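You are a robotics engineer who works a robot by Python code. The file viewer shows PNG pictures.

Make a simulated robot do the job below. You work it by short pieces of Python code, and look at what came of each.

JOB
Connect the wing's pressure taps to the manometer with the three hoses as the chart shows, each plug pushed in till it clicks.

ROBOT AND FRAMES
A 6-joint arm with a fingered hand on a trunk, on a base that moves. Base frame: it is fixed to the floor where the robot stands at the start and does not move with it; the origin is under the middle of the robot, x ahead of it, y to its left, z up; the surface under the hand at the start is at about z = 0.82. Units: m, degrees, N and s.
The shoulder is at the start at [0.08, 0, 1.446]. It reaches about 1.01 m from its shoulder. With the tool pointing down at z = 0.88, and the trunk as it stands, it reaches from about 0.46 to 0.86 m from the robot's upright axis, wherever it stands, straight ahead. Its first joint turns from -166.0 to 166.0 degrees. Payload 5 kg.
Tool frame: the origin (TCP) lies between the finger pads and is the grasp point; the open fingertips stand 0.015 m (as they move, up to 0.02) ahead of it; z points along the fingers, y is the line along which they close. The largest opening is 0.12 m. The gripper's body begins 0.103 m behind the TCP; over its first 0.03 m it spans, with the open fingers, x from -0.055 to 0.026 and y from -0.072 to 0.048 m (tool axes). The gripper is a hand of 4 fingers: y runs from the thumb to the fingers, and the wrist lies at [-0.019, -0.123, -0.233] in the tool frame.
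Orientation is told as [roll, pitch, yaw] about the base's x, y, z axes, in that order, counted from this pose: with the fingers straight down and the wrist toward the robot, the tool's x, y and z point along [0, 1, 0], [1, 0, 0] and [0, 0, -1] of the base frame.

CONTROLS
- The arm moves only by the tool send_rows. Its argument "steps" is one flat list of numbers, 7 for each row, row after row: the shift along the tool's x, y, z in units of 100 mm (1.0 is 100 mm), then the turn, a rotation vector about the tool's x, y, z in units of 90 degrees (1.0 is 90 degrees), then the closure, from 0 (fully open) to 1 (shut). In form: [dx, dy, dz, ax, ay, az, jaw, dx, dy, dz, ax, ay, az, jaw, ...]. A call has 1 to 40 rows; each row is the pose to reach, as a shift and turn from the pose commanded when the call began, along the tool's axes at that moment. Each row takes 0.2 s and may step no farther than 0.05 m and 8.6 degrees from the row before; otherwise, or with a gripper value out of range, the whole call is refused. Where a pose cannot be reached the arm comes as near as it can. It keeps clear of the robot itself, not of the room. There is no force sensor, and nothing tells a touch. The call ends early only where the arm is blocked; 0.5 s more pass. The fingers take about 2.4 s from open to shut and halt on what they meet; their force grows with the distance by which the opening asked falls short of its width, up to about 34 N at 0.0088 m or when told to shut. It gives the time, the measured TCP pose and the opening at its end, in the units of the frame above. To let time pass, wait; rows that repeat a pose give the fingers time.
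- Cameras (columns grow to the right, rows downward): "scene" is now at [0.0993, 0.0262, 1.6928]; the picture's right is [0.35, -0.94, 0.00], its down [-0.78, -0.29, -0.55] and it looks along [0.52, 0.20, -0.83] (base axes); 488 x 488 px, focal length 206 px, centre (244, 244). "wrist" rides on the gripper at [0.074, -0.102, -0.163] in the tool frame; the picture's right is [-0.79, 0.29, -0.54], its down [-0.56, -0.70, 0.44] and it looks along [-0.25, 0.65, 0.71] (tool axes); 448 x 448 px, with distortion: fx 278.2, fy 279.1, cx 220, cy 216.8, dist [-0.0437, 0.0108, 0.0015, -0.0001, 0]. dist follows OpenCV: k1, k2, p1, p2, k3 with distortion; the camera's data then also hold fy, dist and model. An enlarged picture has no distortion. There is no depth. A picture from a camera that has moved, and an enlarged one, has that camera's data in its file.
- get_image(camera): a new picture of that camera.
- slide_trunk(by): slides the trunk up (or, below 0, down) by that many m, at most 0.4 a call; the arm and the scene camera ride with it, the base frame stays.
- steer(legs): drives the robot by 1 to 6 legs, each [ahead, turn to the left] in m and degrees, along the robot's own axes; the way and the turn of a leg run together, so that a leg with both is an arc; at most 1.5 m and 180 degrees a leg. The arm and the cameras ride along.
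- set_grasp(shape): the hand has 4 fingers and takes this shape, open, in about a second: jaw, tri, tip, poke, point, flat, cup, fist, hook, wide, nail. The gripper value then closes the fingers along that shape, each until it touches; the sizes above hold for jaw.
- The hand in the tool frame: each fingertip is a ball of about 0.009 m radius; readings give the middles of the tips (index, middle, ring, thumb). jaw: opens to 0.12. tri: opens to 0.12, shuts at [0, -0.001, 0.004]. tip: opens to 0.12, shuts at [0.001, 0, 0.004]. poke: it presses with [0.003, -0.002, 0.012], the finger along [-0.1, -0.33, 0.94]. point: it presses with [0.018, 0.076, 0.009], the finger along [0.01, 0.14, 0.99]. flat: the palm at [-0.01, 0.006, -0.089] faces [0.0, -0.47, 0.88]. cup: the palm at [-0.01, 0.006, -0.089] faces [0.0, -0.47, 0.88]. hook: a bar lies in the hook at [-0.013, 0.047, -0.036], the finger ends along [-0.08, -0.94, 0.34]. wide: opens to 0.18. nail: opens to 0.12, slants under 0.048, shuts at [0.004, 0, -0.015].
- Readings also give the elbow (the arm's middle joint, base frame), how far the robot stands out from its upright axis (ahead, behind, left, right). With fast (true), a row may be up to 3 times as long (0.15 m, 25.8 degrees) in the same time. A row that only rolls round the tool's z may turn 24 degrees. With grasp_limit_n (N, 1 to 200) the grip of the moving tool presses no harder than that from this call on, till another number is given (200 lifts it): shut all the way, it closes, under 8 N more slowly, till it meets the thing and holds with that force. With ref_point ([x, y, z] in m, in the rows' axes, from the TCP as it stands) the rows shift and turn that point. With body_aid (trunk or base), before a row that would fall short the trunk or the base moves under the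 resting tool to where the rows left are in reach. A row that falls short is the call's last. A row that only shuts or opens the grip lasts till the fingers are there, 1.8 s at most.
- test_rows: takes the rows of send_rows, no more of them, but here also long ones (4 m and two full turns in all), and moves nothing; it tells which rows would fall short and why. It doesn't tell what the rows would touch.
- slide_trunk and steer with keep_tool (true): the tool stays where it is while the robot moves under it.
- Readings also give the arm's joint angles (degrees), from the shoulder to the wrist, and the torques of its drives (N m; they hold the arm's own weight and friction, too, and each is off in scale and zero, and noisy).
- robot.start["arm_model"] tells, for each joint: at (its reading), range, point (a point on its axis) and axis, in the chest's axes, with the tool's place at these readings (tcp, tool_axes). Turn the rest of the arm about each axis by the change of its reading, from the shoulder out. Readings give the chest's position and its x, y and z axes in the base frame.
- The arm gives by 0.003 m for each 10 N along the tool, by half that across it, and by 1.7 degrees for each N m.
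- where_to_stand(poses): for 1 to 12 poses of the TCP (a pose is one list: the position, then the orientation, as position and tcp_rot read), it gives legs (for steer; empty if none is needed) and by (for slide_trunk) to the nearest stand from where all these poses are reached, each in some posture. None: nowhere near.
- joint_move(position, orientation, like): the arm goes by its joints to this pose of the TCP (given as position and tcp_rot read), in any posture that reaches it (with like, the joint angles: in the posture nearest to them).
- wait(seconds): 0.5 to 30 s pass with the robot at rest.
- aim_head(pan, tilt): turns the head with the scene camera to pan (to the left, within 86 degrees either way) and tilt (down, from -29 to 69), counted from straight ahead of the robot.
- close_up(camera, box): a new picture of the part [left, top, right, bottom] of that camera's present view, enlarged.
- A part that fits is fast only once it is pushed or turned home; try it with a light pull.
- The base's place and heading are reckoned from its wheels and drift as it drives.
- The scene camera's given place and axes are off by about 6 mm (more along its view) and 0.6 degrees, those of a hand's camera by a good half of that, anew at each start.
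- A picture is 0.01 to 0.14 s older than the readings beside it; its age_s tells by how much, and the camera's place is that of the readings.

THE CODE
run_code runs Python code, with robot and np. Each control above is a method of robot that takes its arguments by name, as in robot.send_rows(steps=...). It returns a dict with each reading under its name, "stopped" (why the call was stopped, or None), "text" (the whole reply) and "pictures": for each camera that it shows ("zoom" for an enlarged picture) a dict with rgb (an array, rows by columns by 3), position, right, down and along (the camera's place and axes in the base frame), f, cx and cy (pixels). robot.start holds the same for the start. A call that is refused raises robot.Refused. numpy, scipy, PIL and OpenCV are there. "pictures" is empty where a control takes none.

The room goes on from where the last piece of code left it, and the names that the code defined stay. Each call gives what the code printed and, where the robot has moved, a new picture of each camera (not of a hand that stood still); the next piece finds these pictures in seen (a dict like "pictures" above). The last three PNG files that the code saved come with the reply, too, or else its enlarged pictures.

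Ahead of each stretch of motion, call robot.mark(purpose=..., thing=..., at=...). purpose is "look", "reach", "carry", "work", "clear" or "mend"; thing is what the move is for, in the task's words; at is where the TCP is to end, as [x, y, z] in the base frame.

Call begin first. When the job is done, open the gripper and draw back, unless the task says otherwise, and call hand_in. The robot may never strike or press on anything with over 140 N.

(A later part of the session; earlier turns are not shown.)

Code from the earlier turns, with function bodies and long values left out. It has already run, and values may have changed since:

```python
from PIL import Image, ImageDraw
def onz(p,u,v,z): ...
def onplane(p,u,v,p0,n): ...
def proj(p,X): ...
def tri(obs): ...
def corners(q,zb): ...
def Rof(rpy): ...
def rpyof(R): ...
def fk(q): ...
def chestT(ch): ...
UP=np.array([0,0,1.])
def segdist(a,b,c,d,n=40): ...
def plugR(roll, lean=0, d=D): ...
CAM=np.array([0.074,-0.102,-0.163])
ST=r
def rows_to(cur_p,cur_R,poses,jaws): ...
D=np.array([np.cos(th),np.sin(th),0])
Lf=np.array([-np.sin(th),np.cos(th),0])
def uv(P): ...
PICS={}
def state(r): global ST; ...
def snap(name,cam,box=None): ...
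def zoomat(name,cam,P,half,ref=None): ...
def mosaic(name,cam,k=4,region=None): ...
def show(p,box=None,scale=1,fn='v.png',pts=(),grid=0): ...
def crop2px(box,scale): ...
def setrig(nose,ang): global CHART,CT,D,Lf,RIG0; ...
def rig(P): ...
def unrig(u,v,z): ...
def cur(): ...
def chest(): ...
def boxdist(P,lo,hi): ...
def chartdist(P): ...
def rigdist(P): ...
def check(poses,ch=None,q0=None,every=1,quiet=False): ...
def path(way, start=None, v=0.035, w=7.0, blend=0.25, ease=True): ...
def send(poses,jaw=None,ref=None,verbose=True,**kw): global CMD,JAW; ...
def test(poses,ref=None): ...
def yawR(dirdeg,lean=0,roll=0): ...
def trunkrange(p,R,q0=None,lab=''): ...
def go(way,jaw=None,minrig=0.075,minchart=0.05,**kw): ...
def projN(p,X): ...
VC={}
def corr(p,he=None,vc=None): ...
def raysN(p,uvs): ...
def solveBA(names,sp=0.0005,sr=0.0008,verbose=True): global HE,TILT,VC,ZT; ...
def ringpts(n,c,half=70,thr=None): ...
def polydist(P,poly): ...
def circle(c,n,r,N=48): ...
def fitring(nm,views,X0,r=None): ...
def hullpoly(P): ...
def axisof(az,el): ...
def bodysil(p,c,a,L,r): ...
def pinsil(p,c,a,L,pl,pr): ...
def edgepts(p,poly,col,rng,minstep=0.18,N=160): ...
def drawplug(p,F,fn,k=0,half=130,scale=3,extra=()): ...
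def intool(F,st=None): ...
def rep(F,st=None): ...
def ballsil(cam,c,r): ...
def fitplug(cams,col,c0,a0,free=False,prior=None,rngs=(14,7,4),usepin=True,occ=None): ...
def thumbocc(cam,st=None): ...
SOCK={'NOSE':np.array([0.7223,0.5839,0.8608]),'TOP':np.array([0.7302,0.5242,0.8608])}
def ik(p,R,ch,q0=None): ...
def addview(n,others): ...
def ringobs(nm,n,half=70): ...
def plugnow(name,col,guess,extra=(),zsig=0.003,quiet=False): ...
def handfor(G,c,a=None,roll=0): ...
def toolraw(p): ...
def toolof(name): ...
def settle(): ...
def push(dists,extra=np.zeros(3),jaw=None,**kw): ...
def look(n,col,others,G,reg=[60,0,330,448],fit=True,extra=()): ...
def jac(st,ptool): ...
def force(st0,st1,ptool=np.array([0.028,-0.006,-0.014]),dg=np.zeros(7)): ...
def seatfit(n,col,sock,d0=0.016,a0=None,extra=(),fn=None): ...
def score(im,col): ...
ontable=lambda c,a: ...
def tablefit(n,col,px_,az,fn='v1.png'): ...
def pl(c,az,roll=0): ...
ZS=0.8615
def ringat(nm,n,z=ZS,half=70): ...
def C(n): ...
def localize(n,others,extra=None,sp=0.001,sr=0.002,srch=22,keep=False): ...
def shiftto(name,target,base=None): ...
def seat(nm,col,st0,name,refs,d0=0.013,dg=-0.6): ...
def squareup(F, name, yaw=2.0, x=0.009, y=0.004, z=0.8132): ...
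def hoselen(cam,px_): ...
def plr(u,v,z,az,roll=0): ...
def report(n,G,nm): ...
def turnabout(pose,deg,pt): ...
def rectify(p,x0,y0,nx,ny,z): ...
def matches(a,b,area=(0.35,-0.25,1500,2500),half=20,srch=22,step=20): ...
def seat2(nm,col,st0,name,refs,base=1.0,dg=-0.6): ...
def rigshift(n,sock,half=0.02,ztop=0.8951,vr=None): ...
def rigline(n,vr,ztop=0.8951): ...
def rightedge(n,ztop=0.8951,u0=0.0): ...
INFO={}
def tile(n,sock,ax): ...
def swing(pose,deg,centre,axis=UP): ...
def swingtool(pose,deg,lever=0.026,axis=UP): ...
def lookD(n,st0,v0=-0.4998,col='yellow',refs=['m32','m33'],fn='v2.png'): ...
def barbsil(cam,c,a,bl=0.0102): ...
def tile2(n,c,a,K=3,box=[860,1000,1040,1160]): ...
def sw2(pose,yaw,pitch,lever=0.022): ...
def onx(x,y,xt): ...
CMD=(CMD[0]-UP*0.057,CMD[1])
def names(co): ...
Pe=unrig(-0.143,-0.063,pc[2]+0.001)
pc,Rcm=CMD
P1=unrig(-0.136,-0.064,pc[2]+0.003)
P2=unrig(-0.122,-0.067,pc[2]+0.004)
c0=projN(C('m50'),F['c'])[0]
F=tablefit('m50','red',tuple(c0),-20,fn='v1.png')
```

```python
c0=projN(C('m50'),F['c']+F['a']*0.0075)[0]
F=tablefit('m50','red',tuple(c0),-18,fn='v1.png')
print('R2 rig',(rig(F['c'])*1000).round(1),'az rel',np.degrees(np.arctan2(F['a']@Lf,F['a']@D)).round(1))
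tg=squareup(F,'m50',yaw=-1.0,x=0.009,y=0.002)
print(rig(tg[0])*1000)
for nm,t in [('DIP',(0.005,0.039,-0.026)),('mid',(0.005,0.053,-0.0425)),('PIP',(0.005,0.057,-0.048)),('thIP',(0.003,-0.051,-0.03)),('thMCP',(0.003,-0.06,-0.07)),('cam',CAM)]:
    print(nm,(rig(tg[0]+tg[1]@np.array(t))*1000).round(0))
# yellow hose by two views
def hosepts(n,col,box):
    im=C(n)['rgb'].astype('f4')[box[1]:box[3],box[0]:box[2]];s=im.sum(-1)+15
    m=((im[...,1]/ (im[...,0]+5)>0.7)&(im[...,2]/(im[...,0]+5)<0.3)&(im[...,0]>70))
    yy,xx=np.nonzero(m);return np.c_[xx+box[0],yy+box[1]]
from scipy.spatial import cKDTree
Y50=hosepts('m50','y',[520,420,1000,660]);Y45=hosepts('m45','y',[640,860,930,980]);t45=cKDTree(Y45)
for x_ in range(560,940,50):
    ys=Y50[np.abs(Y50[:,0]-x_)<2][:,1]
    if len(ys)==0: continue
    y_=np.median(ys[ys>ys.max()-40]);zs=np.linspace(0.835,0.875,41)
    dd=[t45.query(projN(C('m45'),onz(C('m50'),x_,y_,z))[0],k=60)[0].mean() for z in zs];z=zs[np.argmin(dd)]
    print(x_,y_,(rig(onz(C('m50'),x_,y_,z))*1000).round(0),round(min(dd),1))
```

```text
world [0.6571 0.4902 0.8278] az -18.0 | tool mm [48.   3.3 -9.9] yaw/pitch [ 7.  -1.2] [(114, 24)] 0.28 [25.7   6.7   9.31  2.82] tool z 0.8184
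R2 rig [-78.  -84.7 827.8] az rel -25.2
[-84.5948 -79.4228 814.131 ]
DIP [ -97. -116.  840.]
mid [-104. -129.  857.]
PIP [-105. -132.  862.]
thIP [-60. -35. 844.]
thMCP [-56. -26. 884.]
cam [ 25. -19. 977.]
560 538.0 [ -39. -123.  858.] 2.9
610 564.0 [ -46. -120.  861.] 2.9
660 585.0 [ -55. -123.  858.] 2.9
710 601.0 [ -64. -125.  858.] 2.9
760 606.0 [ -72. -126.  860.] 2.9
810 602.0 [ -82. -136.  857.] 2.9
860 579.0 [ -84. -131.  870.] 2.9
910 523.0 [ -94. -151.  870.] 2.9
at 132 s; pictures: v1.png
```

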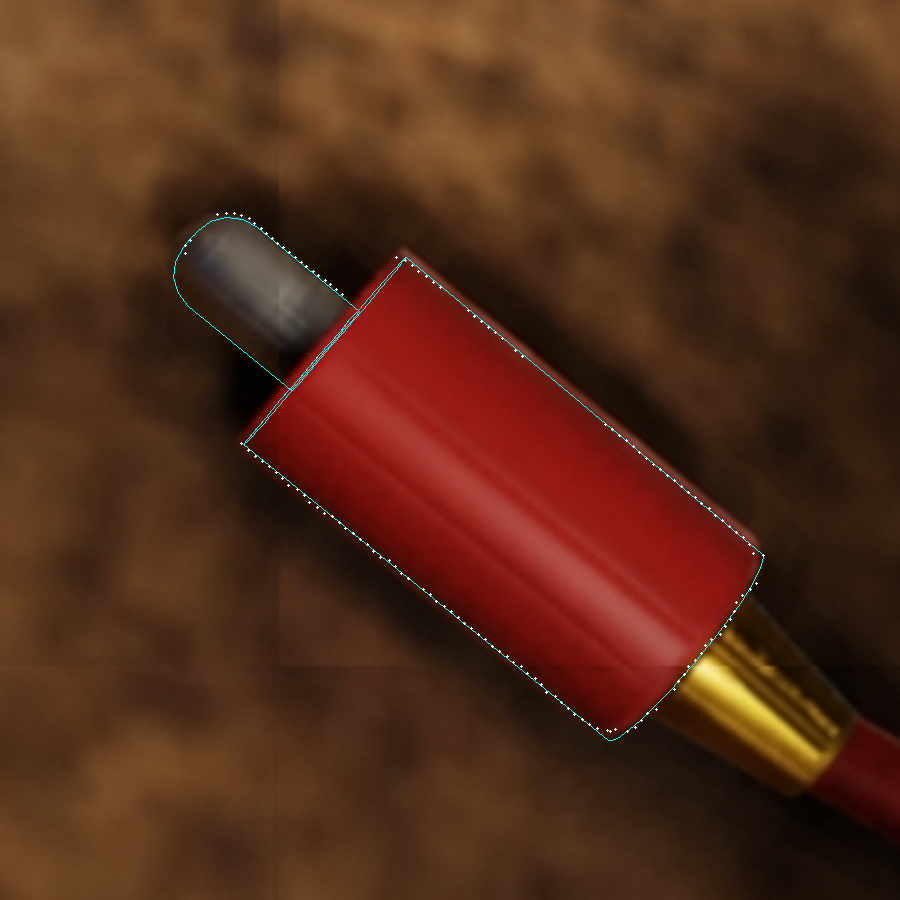

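```python
tg=squareup(F,'m50',yaw=-3.0,x=0.009,y=0.002,z=0.8135)
mid=squareup(F,'m50',yaw=0.0,x=0.028,y=0.0015,z=0.817)
go([mid,tg],jaw=0.78,start=CMD,ref=CMD,v=0.012,w=3.5)
settle();mosaic('m51','wrist',4,[60,100,330,448]);localize('m51',['m45','m46','m49','m50'])
c0=projN(C('m51'),F['c'])[0]
F1=tablefit('m51','red',tuple(c0),-18,fn='v1.png')
```

```text
{'err': np.float64(0.0), 'arm_rig': np.float64(0.08), 'arm_chart': np.float64(0.272), 'cam_chart': np.float64(0.28), 'cam_rig': np.float64(0.043), 'hand_chart': np.float64(0.119)} q end [  0.  31.   0.  67.  38. -96. -84.] elbow 50.0 67.0 J5 96.0 J6 95.0
t 133.1 stopped None pos [0.6483 0.4939 0.8158] rot [0.0, -0.3, -111.0] err mm [-1.8 -1.   1.4] deg [ 0.15  0.55 -0.2 ] gap 0.0255 chest z 1.3657
  q [0.3, 30.7, 0.0, 67.9, 37.5, -96.0, -83.6] tau [-0.57, 24.93, 1.54, 7.83, 1.72, -0.01, -0.01] tips [0.0034, 0.0231, -0.0136] [0.0032, -0.0231, -0.0158] {"joints allow a turn about the tool's z of": [220.0, -50.0]}
m51 400 corr mm [ 0.23 -0.03 -0.22] deg [ 0.011  0.081 -0.017] rms 0.76
world [0.6574 0.4901 0.8278] az -18.3 | tool mm [ 10.2   2.2 -13.3] yaw/pitch [-2.6 -0.7] [(91, 24)] 0.28 [25.69  6.63  9.3   2.77] tool z 0.8145
at 133 s; pictures: scene, wrist, v1.png
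```

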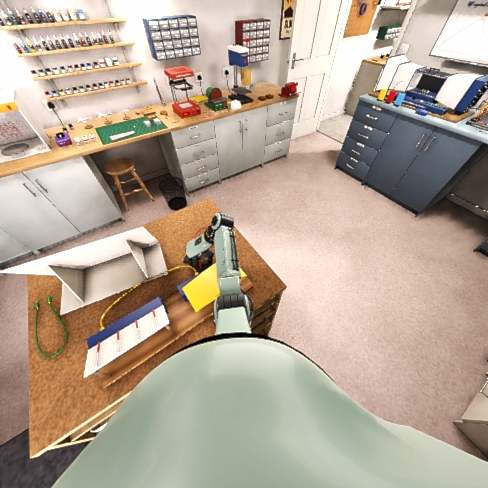

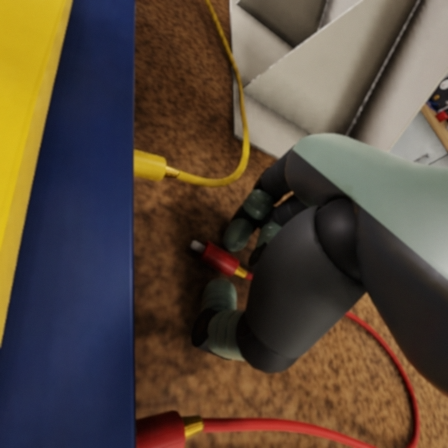

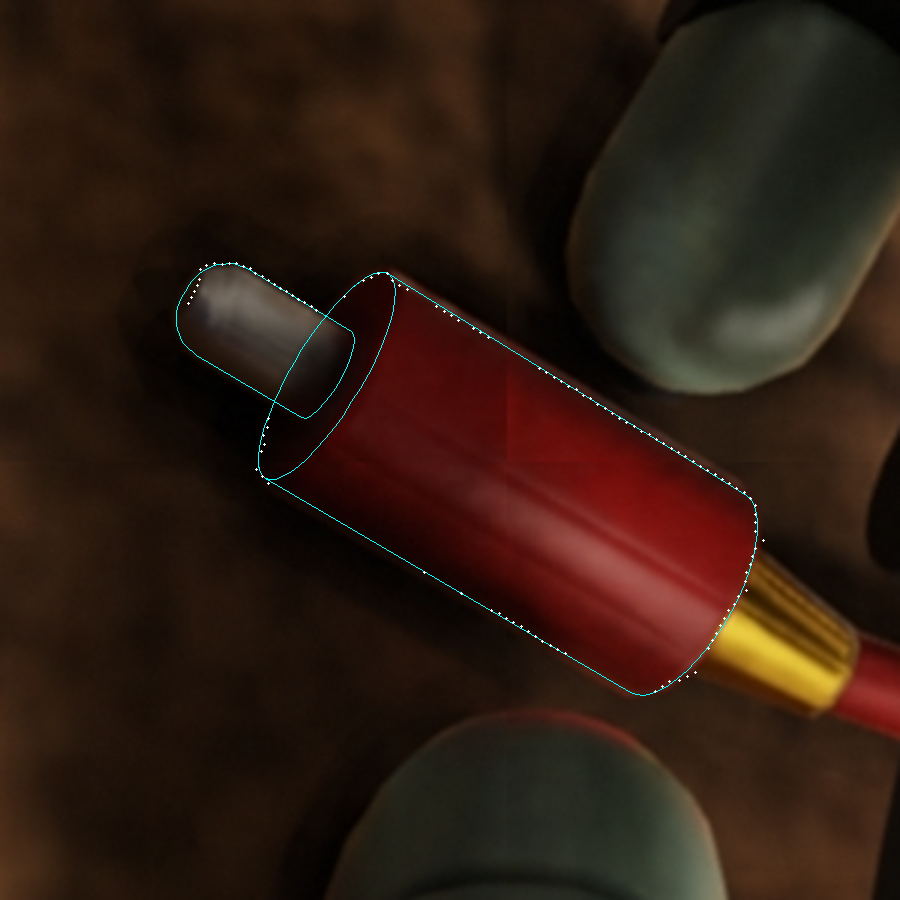

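```python
pc,Rcm=CMD
t1=(pc+Rcm@np.array([0.0010,-0.001,0.0009]),Rcm)
send([t1,t1],[0.80,1.0],ref=CMD,grasp_limit_n=5)
send([t1,t1],[1.0,1.0],ref=CMD,grasp_limit_n=24)
settle();mosaic('m52','wrist',4,[60,100,330,448]);localize('m52',['m50','m51'])
F2=plugnow('m52','red',(np.array([0.0095,-0.001,-0.014]),axisof(np.radians(-8),0)));drawplug(C('m52'),F2,'v1.png',half=150)
```

```text
t 134.5 stopped None pos [0.6507 0.495  0.8134] rot [0.1, -0.3, -111.0] err mm [-0.7 -0.5 -0.1] deg [ 0.12  0.46 -0.2 ] gap 0.0092 chest z 1.3657
  q [0.3, 30.5, 0.0, 68.0, 37.5, -96.0, -83.7] tau [-0.1, 24.31, 0.31, 7.42, 1.66, 0.09, -0.19] tips [0.0048, 0.0116, -0.0153] [0.0031, -0.0168, -0.0164] {"joints allow a turn about the tool's z of": [220.0, -50.0]}
t 135.4 stopped None pos [0.6506 0.495  0.8137] rot [0.1, -0.3, -111.0] err mm [-0.8 -0.5  0.2] deg [ 0.12  0.46 -0.2 ] gap 0.0059 chest z 1.3658
  q [0.3, 30.5, 0.0, 68.0, 37.5, -96.0, -83.7] tau [-0.86, 25.13, 0.72, 7.52, 1.69, -0.09, -0.06] tips [0.0071, 0.0093, -0.015] [0.0022, -0.015, -0.0176] {"joints allow a turn about the tool's z of": [220.0, -50.0]}
m52 295 corr mm [ 0.95 -0.44 -0.86] deg [0.057 0.042 0.036] rms 0.58
plug rig mm [-75.1 -80.7 826.7] az/el [-22.8  -9.5] | tool mm [  9.   -2.1 -13.7] yaw/pitch [-5.3  9.4] [(59, 14)] 0.46 [25.7   6.78  9.3   2.73]
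at 135 s; pictures: scene, wrist, v1.png
```

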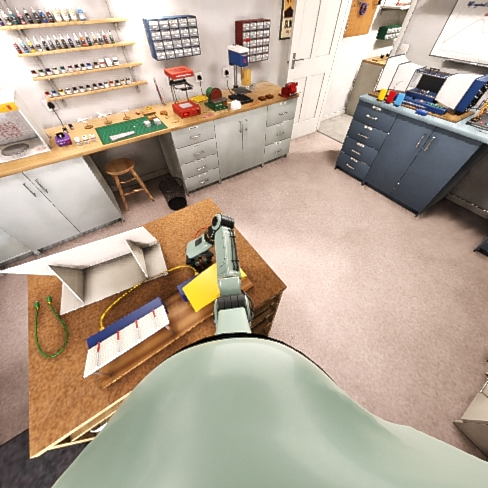

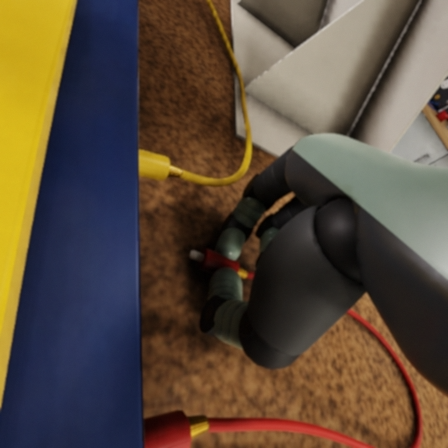

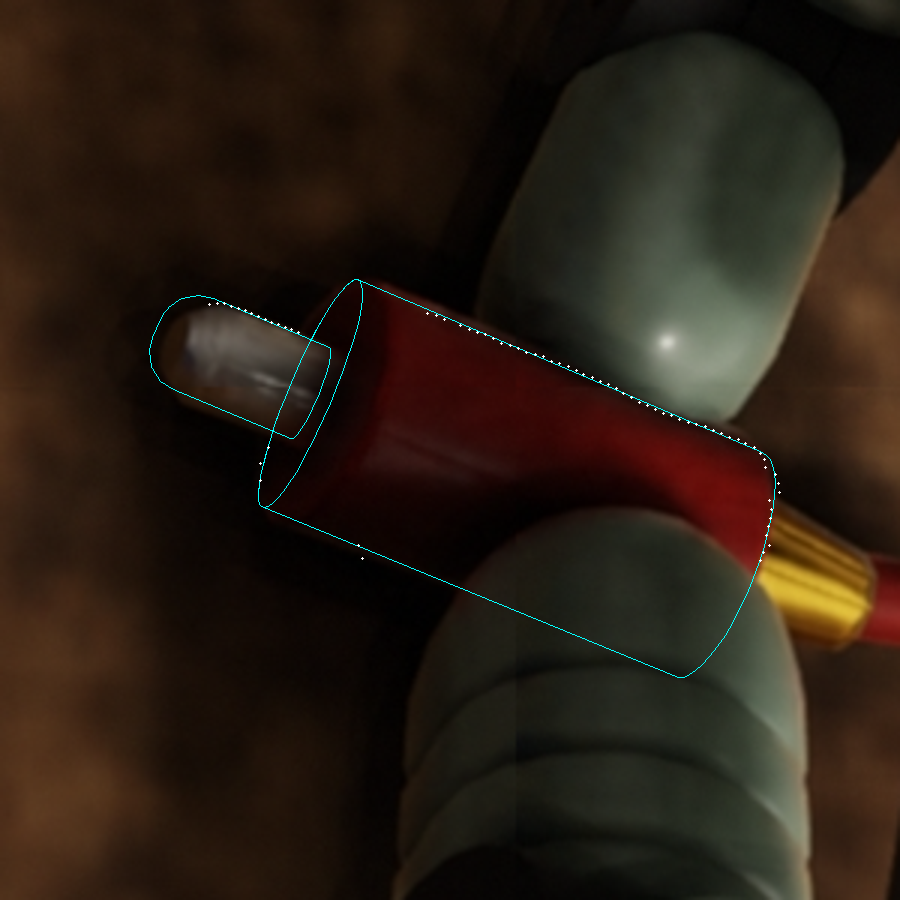

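```python
pc,Rcm=CMD
Pend=unrig(-0.042,-0.438,0.878)
robot.mark(purpose='carry',thing='second red plug to manometer port C',at=[float(x) for x in Pend])
send([(pc+UP*d,Rcm) for d in (0.004,0.012,0.020)],ref=CMD)
r=robot.slide_trunk(by=0.056);state(r);print(r['position'],r['chest position'],r['stopped'],r['finger_gap']);CMD=(CMD[0]+UP*0.056,CMD[1])
way=[(unrig(-0.066,-0.17,0.892),yawR(7.2-44)),(unrig(-0.05,-0.30,0.892),yawR(7.2-44))]
ps=path(way+[(Pend,yawR(7.2-3))],start=CMD,v=0.03,w=5);W,Q=check(ps);print(test(ps,CMD),len(ps))
```

```text
t 136.4 stopped None pos [0.65   0.4938 0.8329] rot [0.0, -0.3, -111.0] err mm [-1.4 -1.7 -0.6] deg [ 0.15  0.55 -0.2 ] gap 0.0057 chest z 1.3657
  q [0.3, 30.6, 0.0, 70.9, 37.7, -98.3, -81.9] tau [-1.04, 26.08, 0.79, 7.4, 1.86, -0.02, 0.08] tips [0.0065, 0.0113, -0.0154] [0.0022, -0.015, -0.0176] {"joints allow a turn about the tool's z of": [190.0, -60.0]}
[0.6513, 0.4965, 0.8868] [1.2989, 0.3965, 1.422] None 0.0057
{'err': np.float64(0.0), 'arm_rig': np.float64(0.1), 'arm_chart': np.float64(0.125), 'cam_chart': np.float64(0.221), 'cam_rig': np.float64(0.097), 'hand_chart': np.float64(0.067)} q end [-36.  24.   0.  80.  36. -94. -71.] elbow 74.0 99.0 J5 98.0 J6 79.0
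every row is in reach 18
at 138 s; pictures: scene, wrist
```

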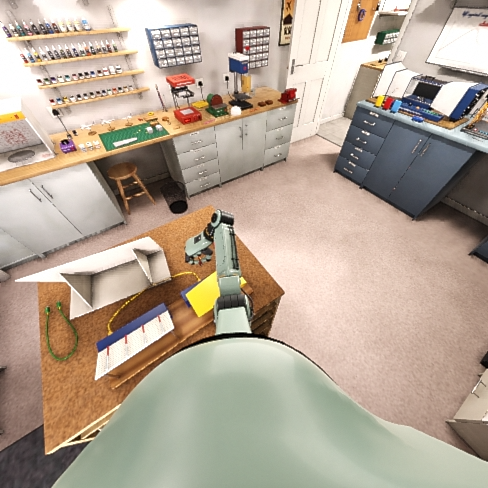

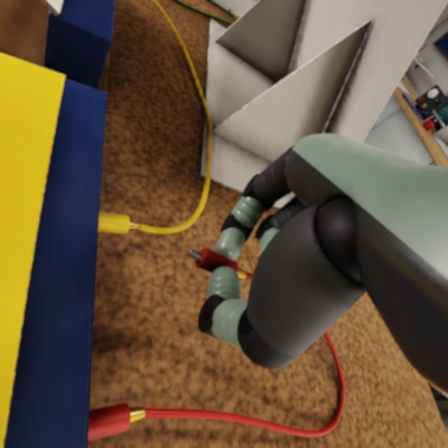

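```python
r=send(ps,ref=CMD)
settle();mosaic('m53','wrist',4,[60,0,400,448]);localize('m53',['m5','m31','m32','m33','m44'])
F3=plugnow('m53','red',(np.array([0.0095,-0.001,-0.014]),axisof(np.radians(-3),0)));drawplug(C('m53'),F3,'v1.png',half=150)
show(PICS['m53'],[240,0,1600,1792],0.55,'v2.png',grid=100)
s=snap('s53','scene',[70,210,250,390]);Image.fromarray(s['rgb']).resize((900,900),Image.BICUBIC).save('v3.png')
```

```text
t 141.6 stopped None pos [0.7363 0.1429 0.8741] rot [-0.4, 0.4, -86.1] err mm [-0.8 -1.3 -3.9] deg [ 0.37  0.43 -0.3 ] gap 0.0056 chest z 1.4219
  q [-36.6, 23.8, 0.0, 80.2, 35.4, -93.2, -71.3] tau [-0.89, 23.52, 0.34, 8.02, 2.02, 0.19, 0.06] tips [0.0072, 0.0098, -0.0144] [0.0052, -0.0147, -0.0168] {"joints allow a turn about the tool's z of": [170.0, -90.0]}
m53 400 corr mm [-0.66  0.37 -0.36] deg [ 0.025 -0.064 -0.048] rms 0.47
plug rig mm [ -33.1 -438.7  886.7] az/el [-5.4  1.1] | tool mm [ 11.   -1.1 -13. ] yaw/pitch [ 2.  -1.6] [(96, 44)] 0.41 [25.69  6.82  9.29  2.65]
at 142 s; pictures: scene, wrist, v1.png, v2.png, v3.png
```

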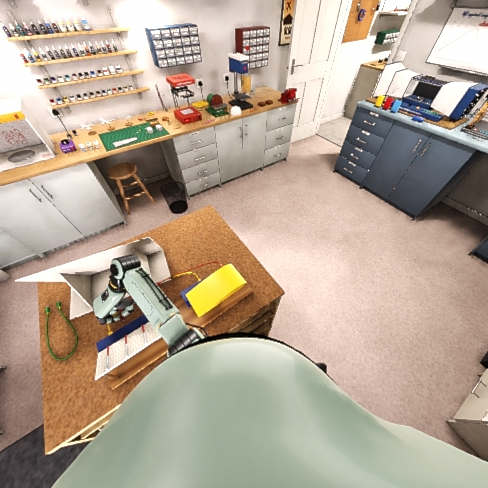

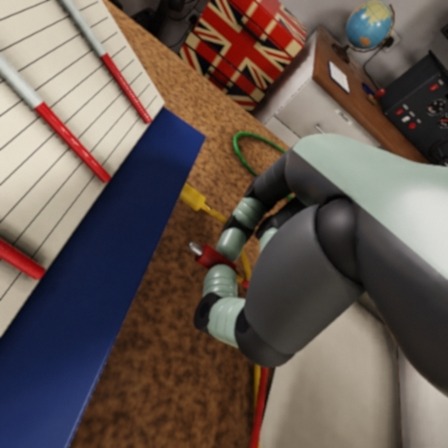

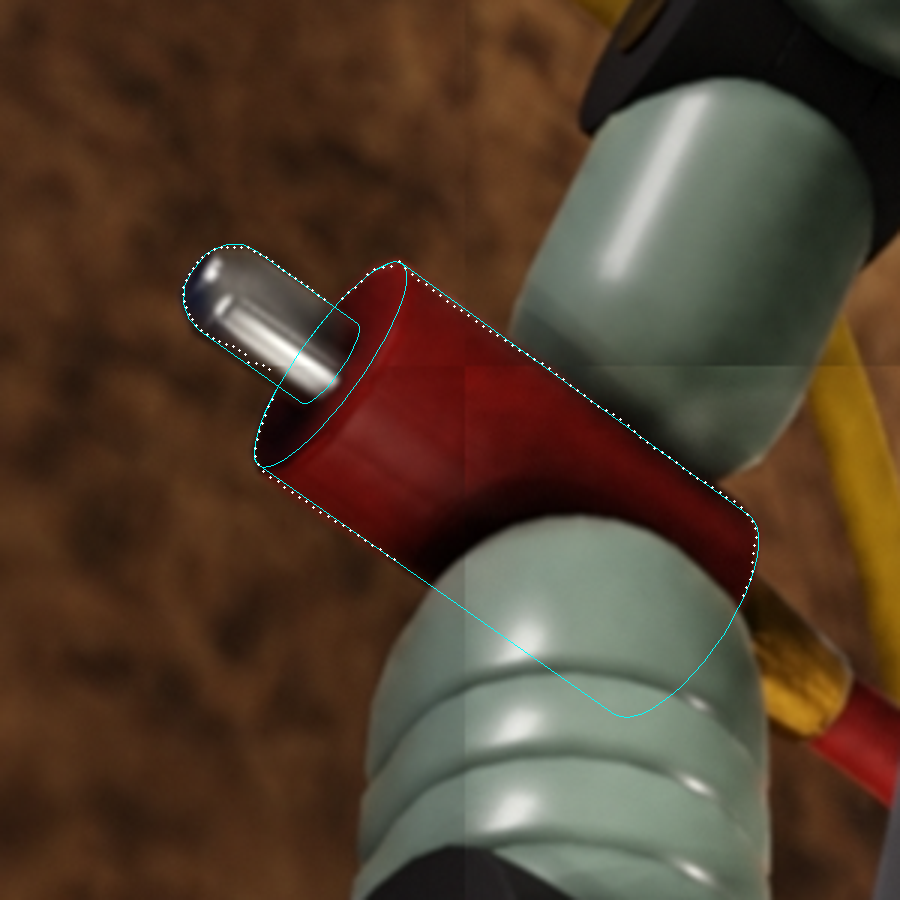

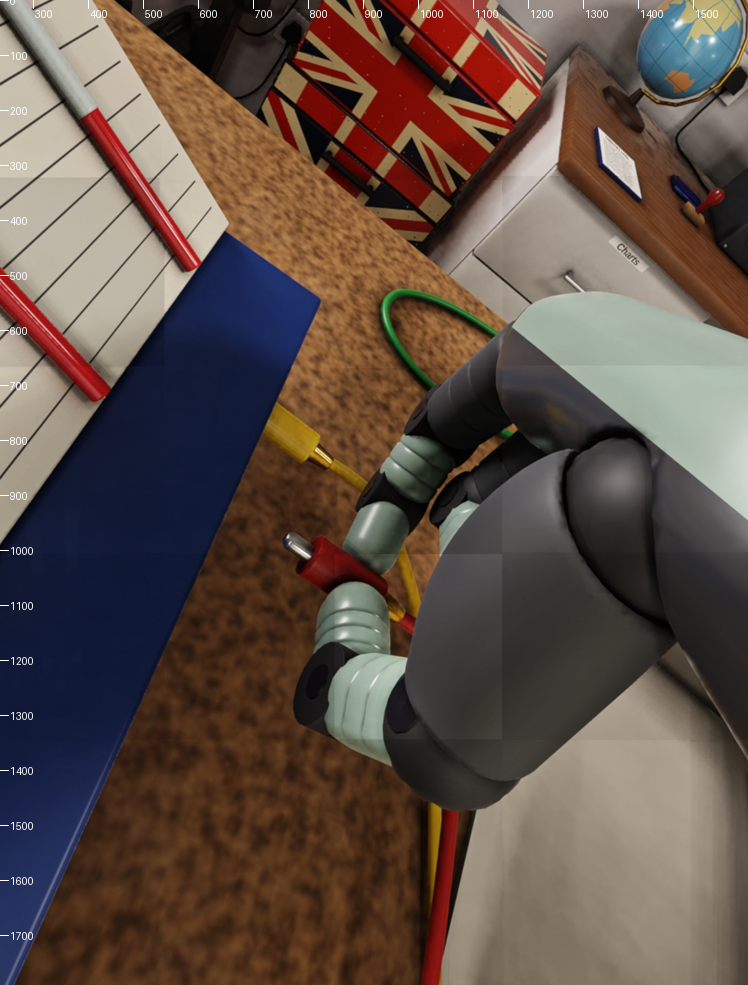

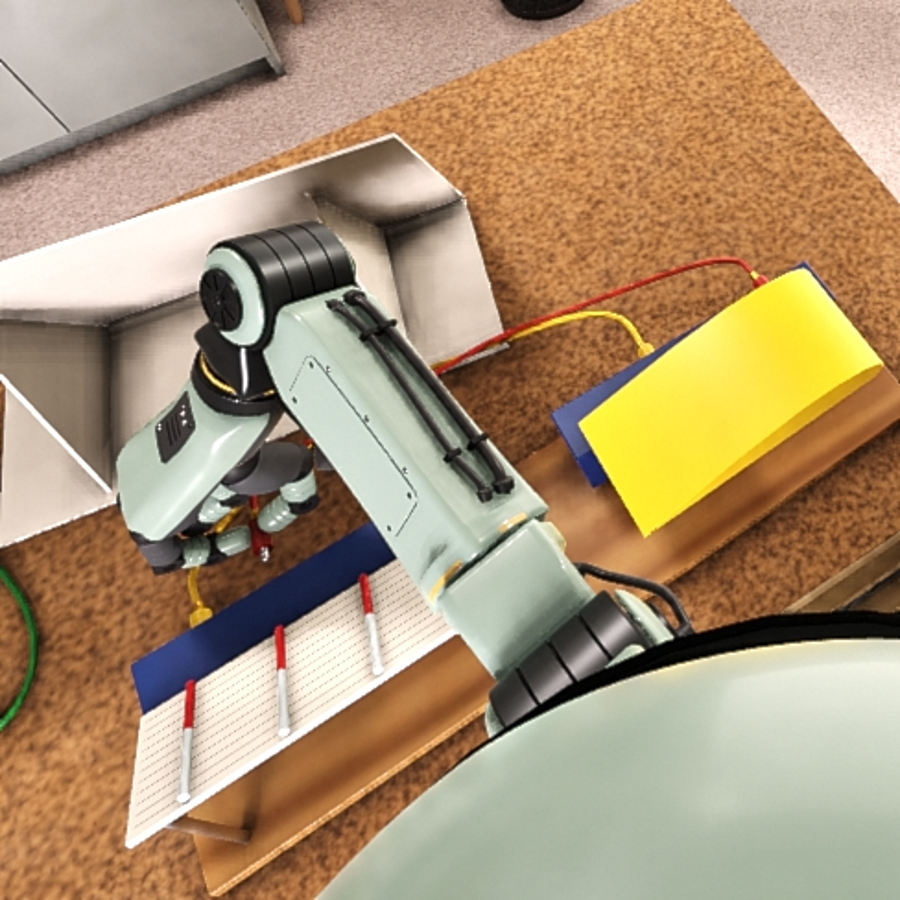

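```python
print([k_ for k_ in PICS if PICS[k_]['cam']=='scene'][-25:]);print({k_:np.round(v_,4).tolist() for k_,v_ in VC.items() if PICS[k_]['cam']=='scene'})
zs=zoomat('s53z','scene',F3['c'],40);zoomat('s53w','scene',F3['c']+Lf*-0.08,60)
Image.fromarray(zs['rgb']).resize((900,900),Image.BICUBIC).save('v3.png')
k_=rigline('m53',np.linspace(-0.53,-0.36,50));print('u at D,C',np.polyval(k_,[-0.5,-0.44])*1000-1.1,'ang',-np.degrees(k_[0]))
u_=np.polyval(k_,-0.5);ang_=-np.degrees(k_[0]);ve=rightedge('m53',u0=u_)-np.radians(ang_)*0.0125;print(ve,INFO)
print({n_:(rig(s_)*1000).round(1).tolist() for n_,s_ in SOCK.items()})
```

```text
['s8_hand', 's9', 's9_hand', 's12', 's12_hand', 's21', 's21_z', 's24', 's24_z', 's25', 's25_z', 's27', 's27_z', 's31', 's31_z', 's32', 's32_z', 's33', 's33_z', 's35', 's35_z', 's35_all', 's36', 's36_z', 's53']
{'s24_z': [-0.0031, 0.0009, 0.0001, -0.0076, 0.0051, -0.0015], 's27_z': [-0.0031, 0.0006, -0.0003, -0.0072, 0.0053, -0.0016], 's25_z': [-0.0031, 0.0006, -0.0003, -0.0072, 0.0053, -0.0016], 's32_z': [-0.0046, 0.0046, -0.0039, -0.0114, 0.0058, 0.0004], 's33_z': [-0.0057, 0.0043, -0.0017, -0.0101, 0.0045, 0.0011], 's35_z': [-0.0064, 0.0049, -0.0013, -0.0103, 0.004, 0.002], 's36_z': [-0.0055, 0.0042, -0.0015, -0.0098, 0.0046, 0.0013]}
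u at D,C [10.076   8.6491] ang 1.3625689738322226
-0.5344972664359862 {'m33': (np.float64(0.0010057188285377205), np.float64(0.19657925206758772), np.float64(-0.5340928869398711)), 'm34': (np.float64(0.0027725287709068577), np.float64(0.29124988263253254), np.float64(-0.5340635408674749)), 'm35': (np.float64(0.006888968492592939), np.float64(0.8164605214144721), np.float64(-0.5343781240538904)), 'm36': (np.float64(0.006875255512085645), np.float64(0.8298733470665008), np.float64(-0.5343810502785107)), 'm37': (np.float64(0.010649159285549763), np.float64(1.2851129293960053), np.float64(-0.5345803681484739)), 'm38': (np.float64(0.010735550017488627), np.float64(1.2395965612242867), np.float64(-0.534470438017372)), 'm39': (np.float64(0.010477091550137443), np.float64(1.2418308388628856), np.float64(-0.534570925461137)), 'm40': (np.float64(0.01060406700275304), np.float64(1.251821997636255), np.float64(-0.5346231051938456)), 'm41': (np.float64(0.011577509778357226), np.float64(1.3443301360041084), np.float64(-0.5345432873388382)), 'm42': (np.float64(0.011460221931815572), np.float64(1.3385216424463415), np.float64(-0.5345920201221236))}
{'NOSE': [0.0, 0.0, 861.5], 'TOP': [0.0, -60.0, 861.5], 'UNDER': [-0.0, -119.9, 861.5], 'TAIL': [-0.0, -179.8, 861.5], 'A': [0.0, -320.0, 861.5], 'B': [-0.0, -380.0, 861.5], 'C': [-0.0, -440.0, 861.5], 'D': [-0.2, -499.8, 861.5]}
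at 142 s; pictures: v3.png
```

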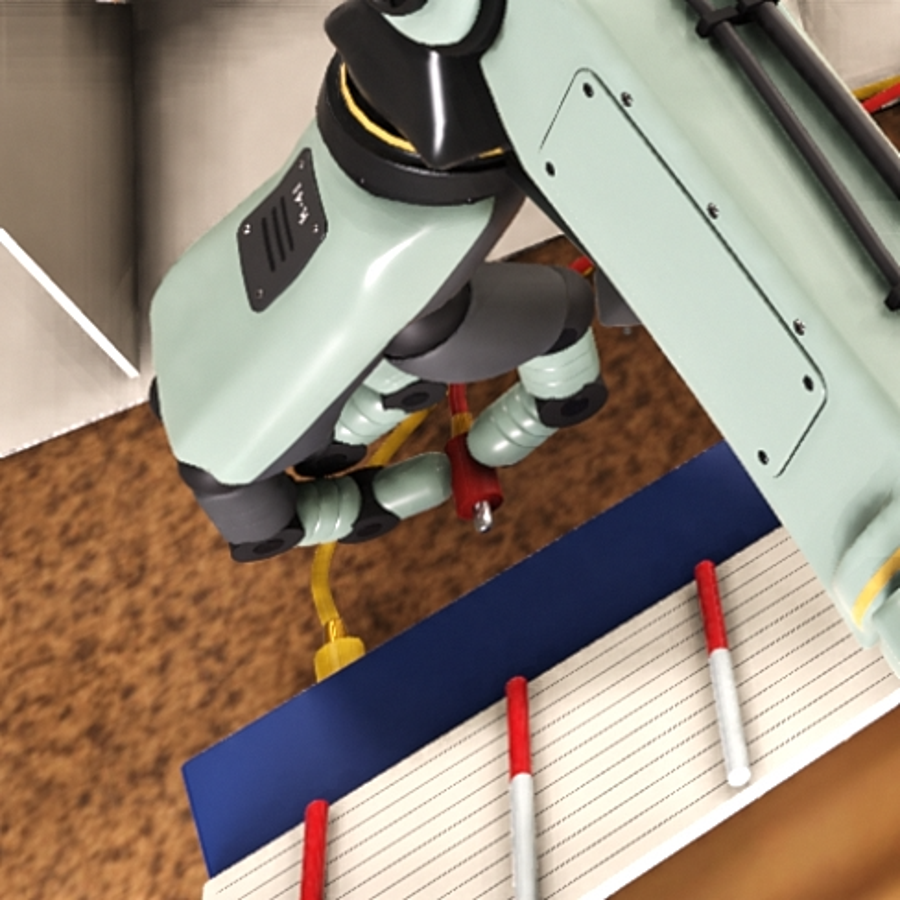

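```python
VC['s53z']=VC['s33_z'].copy();localize('s53z',['m5','m31','m32','m33','m44','m53'],sp=0.006,sr=0.01,keep=True)
F4=plugnow('m53','red',F3['G'],extra=[C('s53z')]);drawplug(C('s53z'),F4,'v1.png',k=1,half=45,scale=9)
F5=plugnow('m53','red',F3['G'],extra=[C('s53z')],zsig=None)
SC=unrig(np.polyval(k_,-0.44)-0.0011,-0.44+ve-INFO['m33'][2],ZS);AX=axisof(np.radians(7.2+ang_-0.1),0);print(rig(SC)*1000,AX)
```

```text
s53z 400 corr mm [-3.58  0.98 -1.65] deg [-0.45   0.329 -0.086] rms 0.27
plug rig mm [ -32.6 -438.   887.9] az/el [-2.9  4.2] | tool mm [ 11.5  -1.9 -14.2] yaw/pitch [-0.5 -4.7] [(96, 40), (105, 33)] 0.44 [25.69  6.72  9.35  2.69]
plug rig mm [ -32.4 -437.6  888.6] az/el [-4.2  2.7] | tool mm [ 11.6  -2.3 -14.8] yaw/pitch [ 0.8 -3.2] [(95, 43), (105, 33)] 0.29 [25.69  6.72  9.31  2.66]
[   8.6491 -440.4044  861.5   ] [0.9891 0.1472 0.    ]
at 142 s; pictures: v1.png
```

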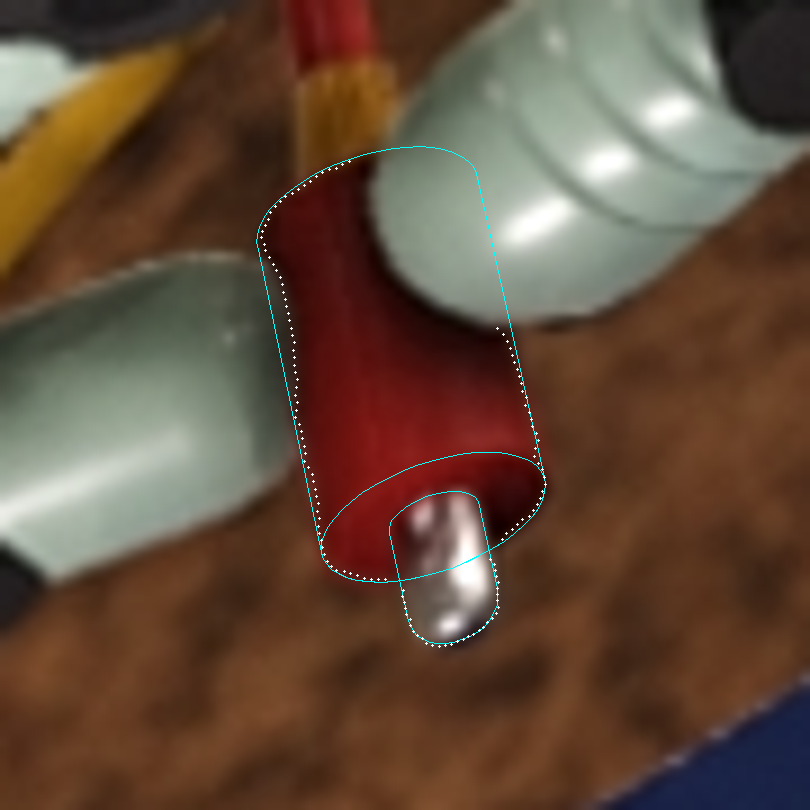

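```python
GC=(np.array([0.0114,-0.0018,-0.0141]),axisof(np.radians(0.8),np.radians(-3.2)))
azC=np.arctan2(AX[1],AX[0])
aim=axisof(azC-np.radians(1.0),np.radians(2.5));tipP=SC-AX*0.0088
tgt=handfor(GC,tipP-aim*0.0222,aim,0)
tcmd=shiftto('m53',tgt,base=cur())
print(rig(tcmd[0])*1000)
go([tcmd],v=0.012,w=3)
settle();mosaic('m54','wrist',4,[60,0,330,448]);localize('m54',['m31','m32','m33','m44','m53'])
zs=zoomat('s54z','scene',tipP,40);VC['s54z']=VC['s53z'].copy();localize('s54z',['m5','m31','m32','m33','m44','m53'],sp=0.006,sr=0.01,keep=True)
F6=plugnow('m54','red',GC);drawplug(C('m54'),F6,'v1.png',half=150)
def rel(F_,S_,A_):
    tp=F_['c']+F_['a']*0.0222-S_;L_=np.array([-A_[1],A_[0],0]);print('tip rel port (along,left,up) mm',(np.array([tp@A_,tp@L_,tp[2]])*1000).round(1),'az/el',np.degrees([np.arctan2(F_['a']@L_,F_['a']@A_),np.arcsin(F_['a'][2])]).round(1))
rel(F6,SC,AX)
pv,Rv=toolof('m54');rel(dict(c=pv+Rv@GC[0],a=Rv@GC[1]),SC,AX)
drawplug(C('s54z'),F6,'v2.png',k=None,half=60,scale=7)
```

```text
[ -33.1275 -442.813   846.8213]
{'err': np.float64(0.0), 'arm_rig': np.float64(0.089), 'arm_chart': np.float64(0.127), 'cam_chart': np.float64(0.225), 'cam_rig': np.float64(0.07), 'hand_chart': np.float64(0.099)} q end [-37.  22.   0.  78.  36. -91. -78.] elbow 78.0 80.0 J5 93.0 J6 78.0
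t 143.4 stopped None pos [0.7458 0.1404 0.8484] rot [-1.6, -0.2, -81.5] err mm [-0.7 -0.2  1.6] deg [-0.25 -0.28  0.21] gap 0.0056 chest z 1.4219
  q [-36.8, 22.6, 0.0, 77.4, 36.4, -91.3, -77.7] tau [-0.91, 22.44, 0.15, 7.67, 2.14, 0.02, -0.14] tips [0.0072, 0.0098, -0.0144] [0.0052, -0.0147, -0.0168] {"joints allow a turn about the tool's z of": [200.0, -100.0]}
m54 400 corr mm [ 0.58 -0.11 -0.27] deg [-0.012 -0.025  0.073] rms 0.38
s54z 199 corr mm [-4.94  2.83 -1.03] deg [-0.537  0.233 -0.052] rms 0.33
plug rig mm [ -22.8 -440.8  859.5] az/el [-0.4  0.1] | tool mm [ 11.   -1.2 -12.8] yaw/pitch [ 1.6 -1.8] [(95, 22)] 0.43 [25.69  6.77  9.29  2.76]
tip rel port (along,left,up) mm [-9.3 -0.4 -2. ] az/el [-1.6  0.1]
tip rel port (along,left,up) mm [-8.8  0.6 -0.2] az/el [-0.8  1.5]
at 144 s; pictures: scene, wrist, v1.png, v2.png
```

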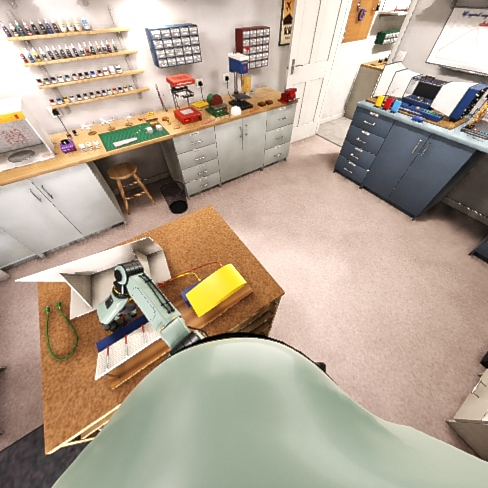

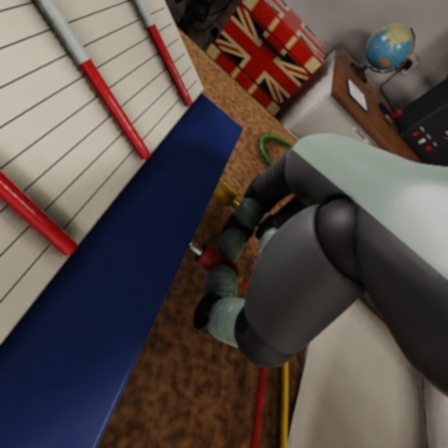

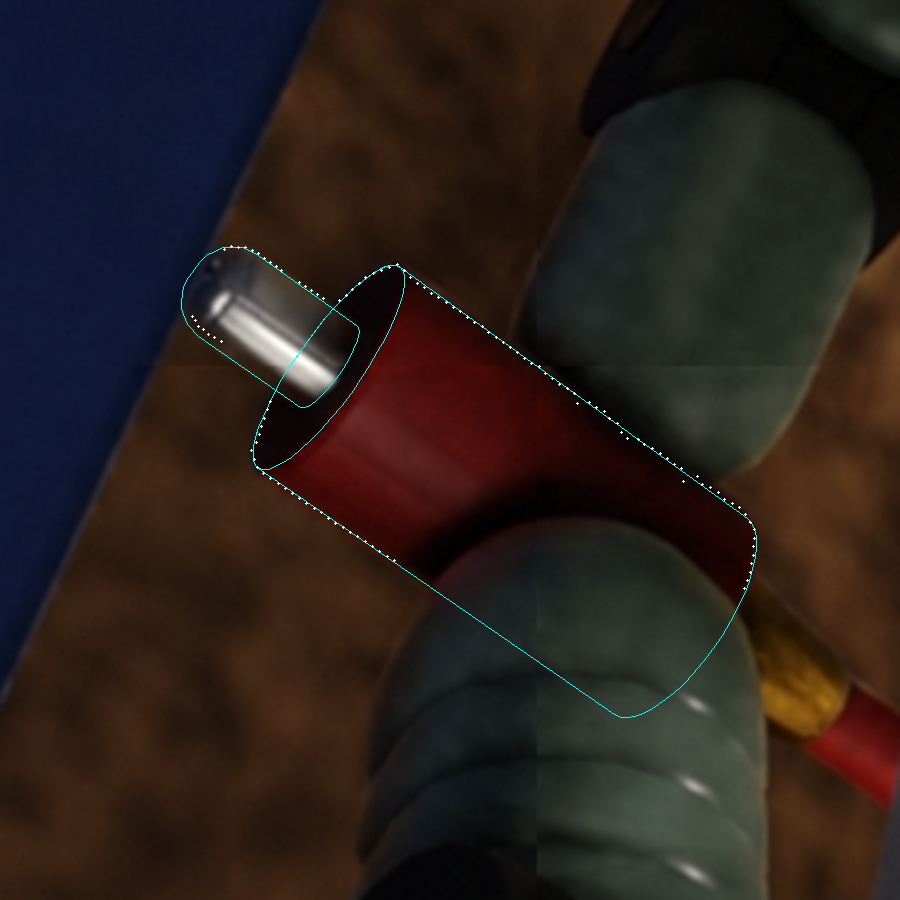

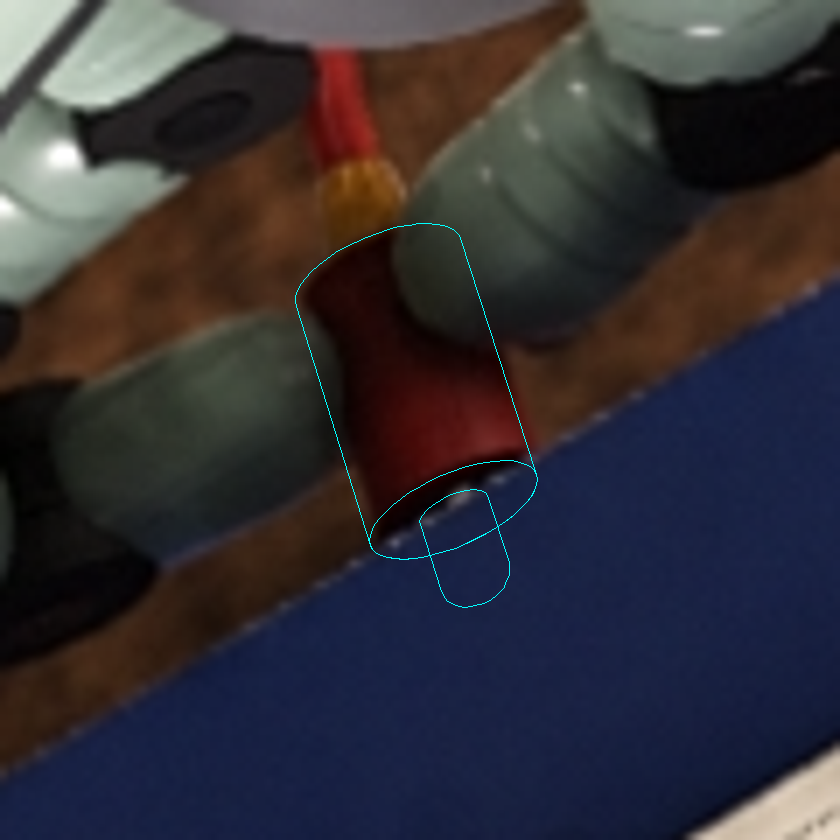

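```python
for n_ in ['m32','m33','m34','m35','m36','m37','m38','m39','m40','m41','m42','m43']:
    pv,Rv=toolof(n_);s_=PICS[n_]['st'];print(n_,(rig(pv)*1000).round(1),'raw',(rig(np.array(s_['position']))*1000).round(1),s_['tcp_rot'],s_['fingertips'][0],s_['fingertips'][3],round(INFO.get(n_,[0])[0]*1000,1))
```

```text
m32 [ -65.5 -500.4  844.8] raw [ -65.5 -500.1  845.6] [-0.6, -0.1, -93.1] [0.004, 0.0114, -0.0155] [0.0041, -0.0146, -0.0161] 0
m33 [ -41.7 -501.   849.1] raw [ -41.5 -501.   851.4] [-1.6, 0.1, -83.6] [0.004, 0.0114, -0.0155] [0.0041, -0.0146, -0.0161] 1.0
m34 [ -24.5 -501.7  850.8] raw [ -23.9 -501.5  851.9] [-1.5, 0.0, -83.9] [0.004, 0.0114, -0.0155] [0.0014, -0.0131, -0.0172] 2.8
m35 [ -19.8 -501.1  850.9] raw [ -19.1 -501.3  852.2] [-1.7, 0.0, -85.8] [0.004, 0.0114, -0.0155] [0.0014, -0.0131, -0.0172] 6.9
m36 [ -20.4 -501.5  850. ] raw [ -20.3 -502.   850.9] [-1.5, -0.1, -85.6] [0.004, 0.0114, -0.0155] [0.0014, -0.0131, -0.0172] 6.9
m37 [ -15.5 -501.9  851.4] raw [ -15.5 -501.5  852.3] [-1.5, -0.1, -85.9] [0.0057, 0.0115, -0.0142] [0.001, -0.0128, -0.0167] 10.6
m38 [ -15.5 -500.   851.1] raw [ -14.5 -498.5  851.7] [-1.5, 0.0, -91.4] [0.0057, 0.0115, -0.0142] [0.0011, -0.013, -0.0158] 10.7
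m39 [ -14.5 -500.7  849.1] raw [ -15.  -500.3  849.7] [3.8, 0.5, -88.4] [0.0057, 0.0115, -0.0142] [0.0019, -0.0118, -0.0163] 10.5
m40 [ -11.1 -500.   848.8] raw [ -11.4 -499.8  849.9] [4.6, 0.5, -89.4] [0.0057, 0.0115, -0.0142] [0.0019, -0.0118, -0.0163] 10.6
m41 [ -10.  -500.8  848.7] raw [ -10.5 -501.4  849.6] [4.2, 0.6, -87.6] [0.0057, 0.0115, -0.0142] [0.0019, -0.0118, -0.0163] 11.6
m42 [ -12.6 -500.3  848.2] raw [ -12.6 -499.3  850.2] [4.4, 0.6, -87.2] [0.0062, 0.0113, -0.0146] [0.0053, -0.0133, -0.0165] 11.5
m43 [ -15.2 -500.7  847.7] raw [ -15.9 -500.7  849.7] [4.4, 0.6, -87.1] [0.0065, 0.0101, -0.0148] [0.0071, -0.0155, -0.0155] 0
at 144 s; pictures: none, as the robot has not moved
```

```python
st0=dict(ST)
pc,Rcm=CMD;LX=np.array([-AX[1],AX[0],0])
robot.mark(purpose='work',thing='push the red plug into port C',at=[float(x) for x in pc+AX*0.022])
send([(pc+AX*d-LX*0.0003,Rcm) for d in (0.003,0.007,0.011,0.0135)],ref=CMD)
def lookP(n,col,v0,refs,vr=(-0.53,-0.36),G0=None):
    settle();mosaic(n,'wrist',4,[60,0,330,448]);localize(n,refs);force(st0,PICS[n]['st'],dg=np.array([0,-0.4,0,0,0,0,0]))
    k=rigline(n,np.linspace(vr[0],vr[1],50));u=np.polyval(k,-0.5);ang=-np.degrees(k[0]);ve=rightedge(n,u0=u)-np.radians(ang)*0.0125;INFO[n]=(u,ang,ve)
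    S_=unrig(np.polyval(k,v0)-0.0011,v0+ve-INFO['m33'][2],ZS);A_=axisof(np.radians(7.2+ang-0.1),0)
    print('port',(rig(S_)*1000).round(1),'ang',round(ang,2),'tool',(rig(toolof(n)[0])*1000).round(1))
    return S_,A_
S1,A1=lookP('m55','red',-0.44,['m32','m33','m53','m54'])
pv,Rv=toolof('m55');Fg=dict(c=pv+Rv@GC[0],a=Rv@GC[1]);rel(Fg,S1,A1)
F7=plugnow('m55','red',GC);rel(F7,S1,A1);drawplug(C('m55'),F7,'v1.png',half=150)
zs=zoomat('s55z','scene',tipP,40);VC['s55z']=VC['s54z'].copy();localize('s55z',['m5','m31','m32','m33','m44','m53'],sp=0.006,sr=0.01,keep=True)
drawplug(C('s55z'),F7,'v2.png',k=None,half=60,scale=7)
```

```text
t 145.0 stopped None pos [0.7585 0.1432 0.8492] rot [-1.8, -0.3, -81.6] err mm [-1.4  0.9  2.4] deg [-0.38 -0.1   0.11] gap 0.0053 chest z 1.4207
  q [-37.1, 20.7, 0.0, 80.7, 36.4, -92.0, -76.7] tau [-1.9, 18.39, 0.59, 7.34, 1.96, -0.8, 0.15] tips [0.0059, 0.0094, -0.0146] [0.0052, -0.0147, -0.0168] {"joints allow a turn about the tool's z of": [180.0, -100.0]}
m55 400 corr mm [-0.04 -0.74 -1.07] deg [-0.009  0.002 -0.027] rms 0.38
force on hand u,v,z [-3.8 -0.1  1.2] resid [-0.21 -0.92  0.79 -0.25  0.09  0.17]
port [   8.9 -440.2  861.5] ang 1.33 tool [ -21.9 -442.8  848. ]
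tip rel port (along,left,up) mm [ 3.1 -0.4  0.8] az/el [-0.9  1.4]
plug rig mm [ -10.7 -441.1  860.6] az/el [-1.3 -1.8] | tool mm [ 10.8  -1.4 -13. ] yaw/pitch [ 2.4 -0. ] [(54, 0)] 0.24 [25.7   6.74  9.3   2.7 ]
tip rel port (along,left,up) mm [ 2.5 -1.4 -1.6] az/el [-2.6 -1.8]
s55z 189 corr mm [-6.16  3.54  0.48] deg [-0.53   0.149  0.003] rms 0.32
at 145 s; pictures: scene, wrist, v1.png, v2.png
```

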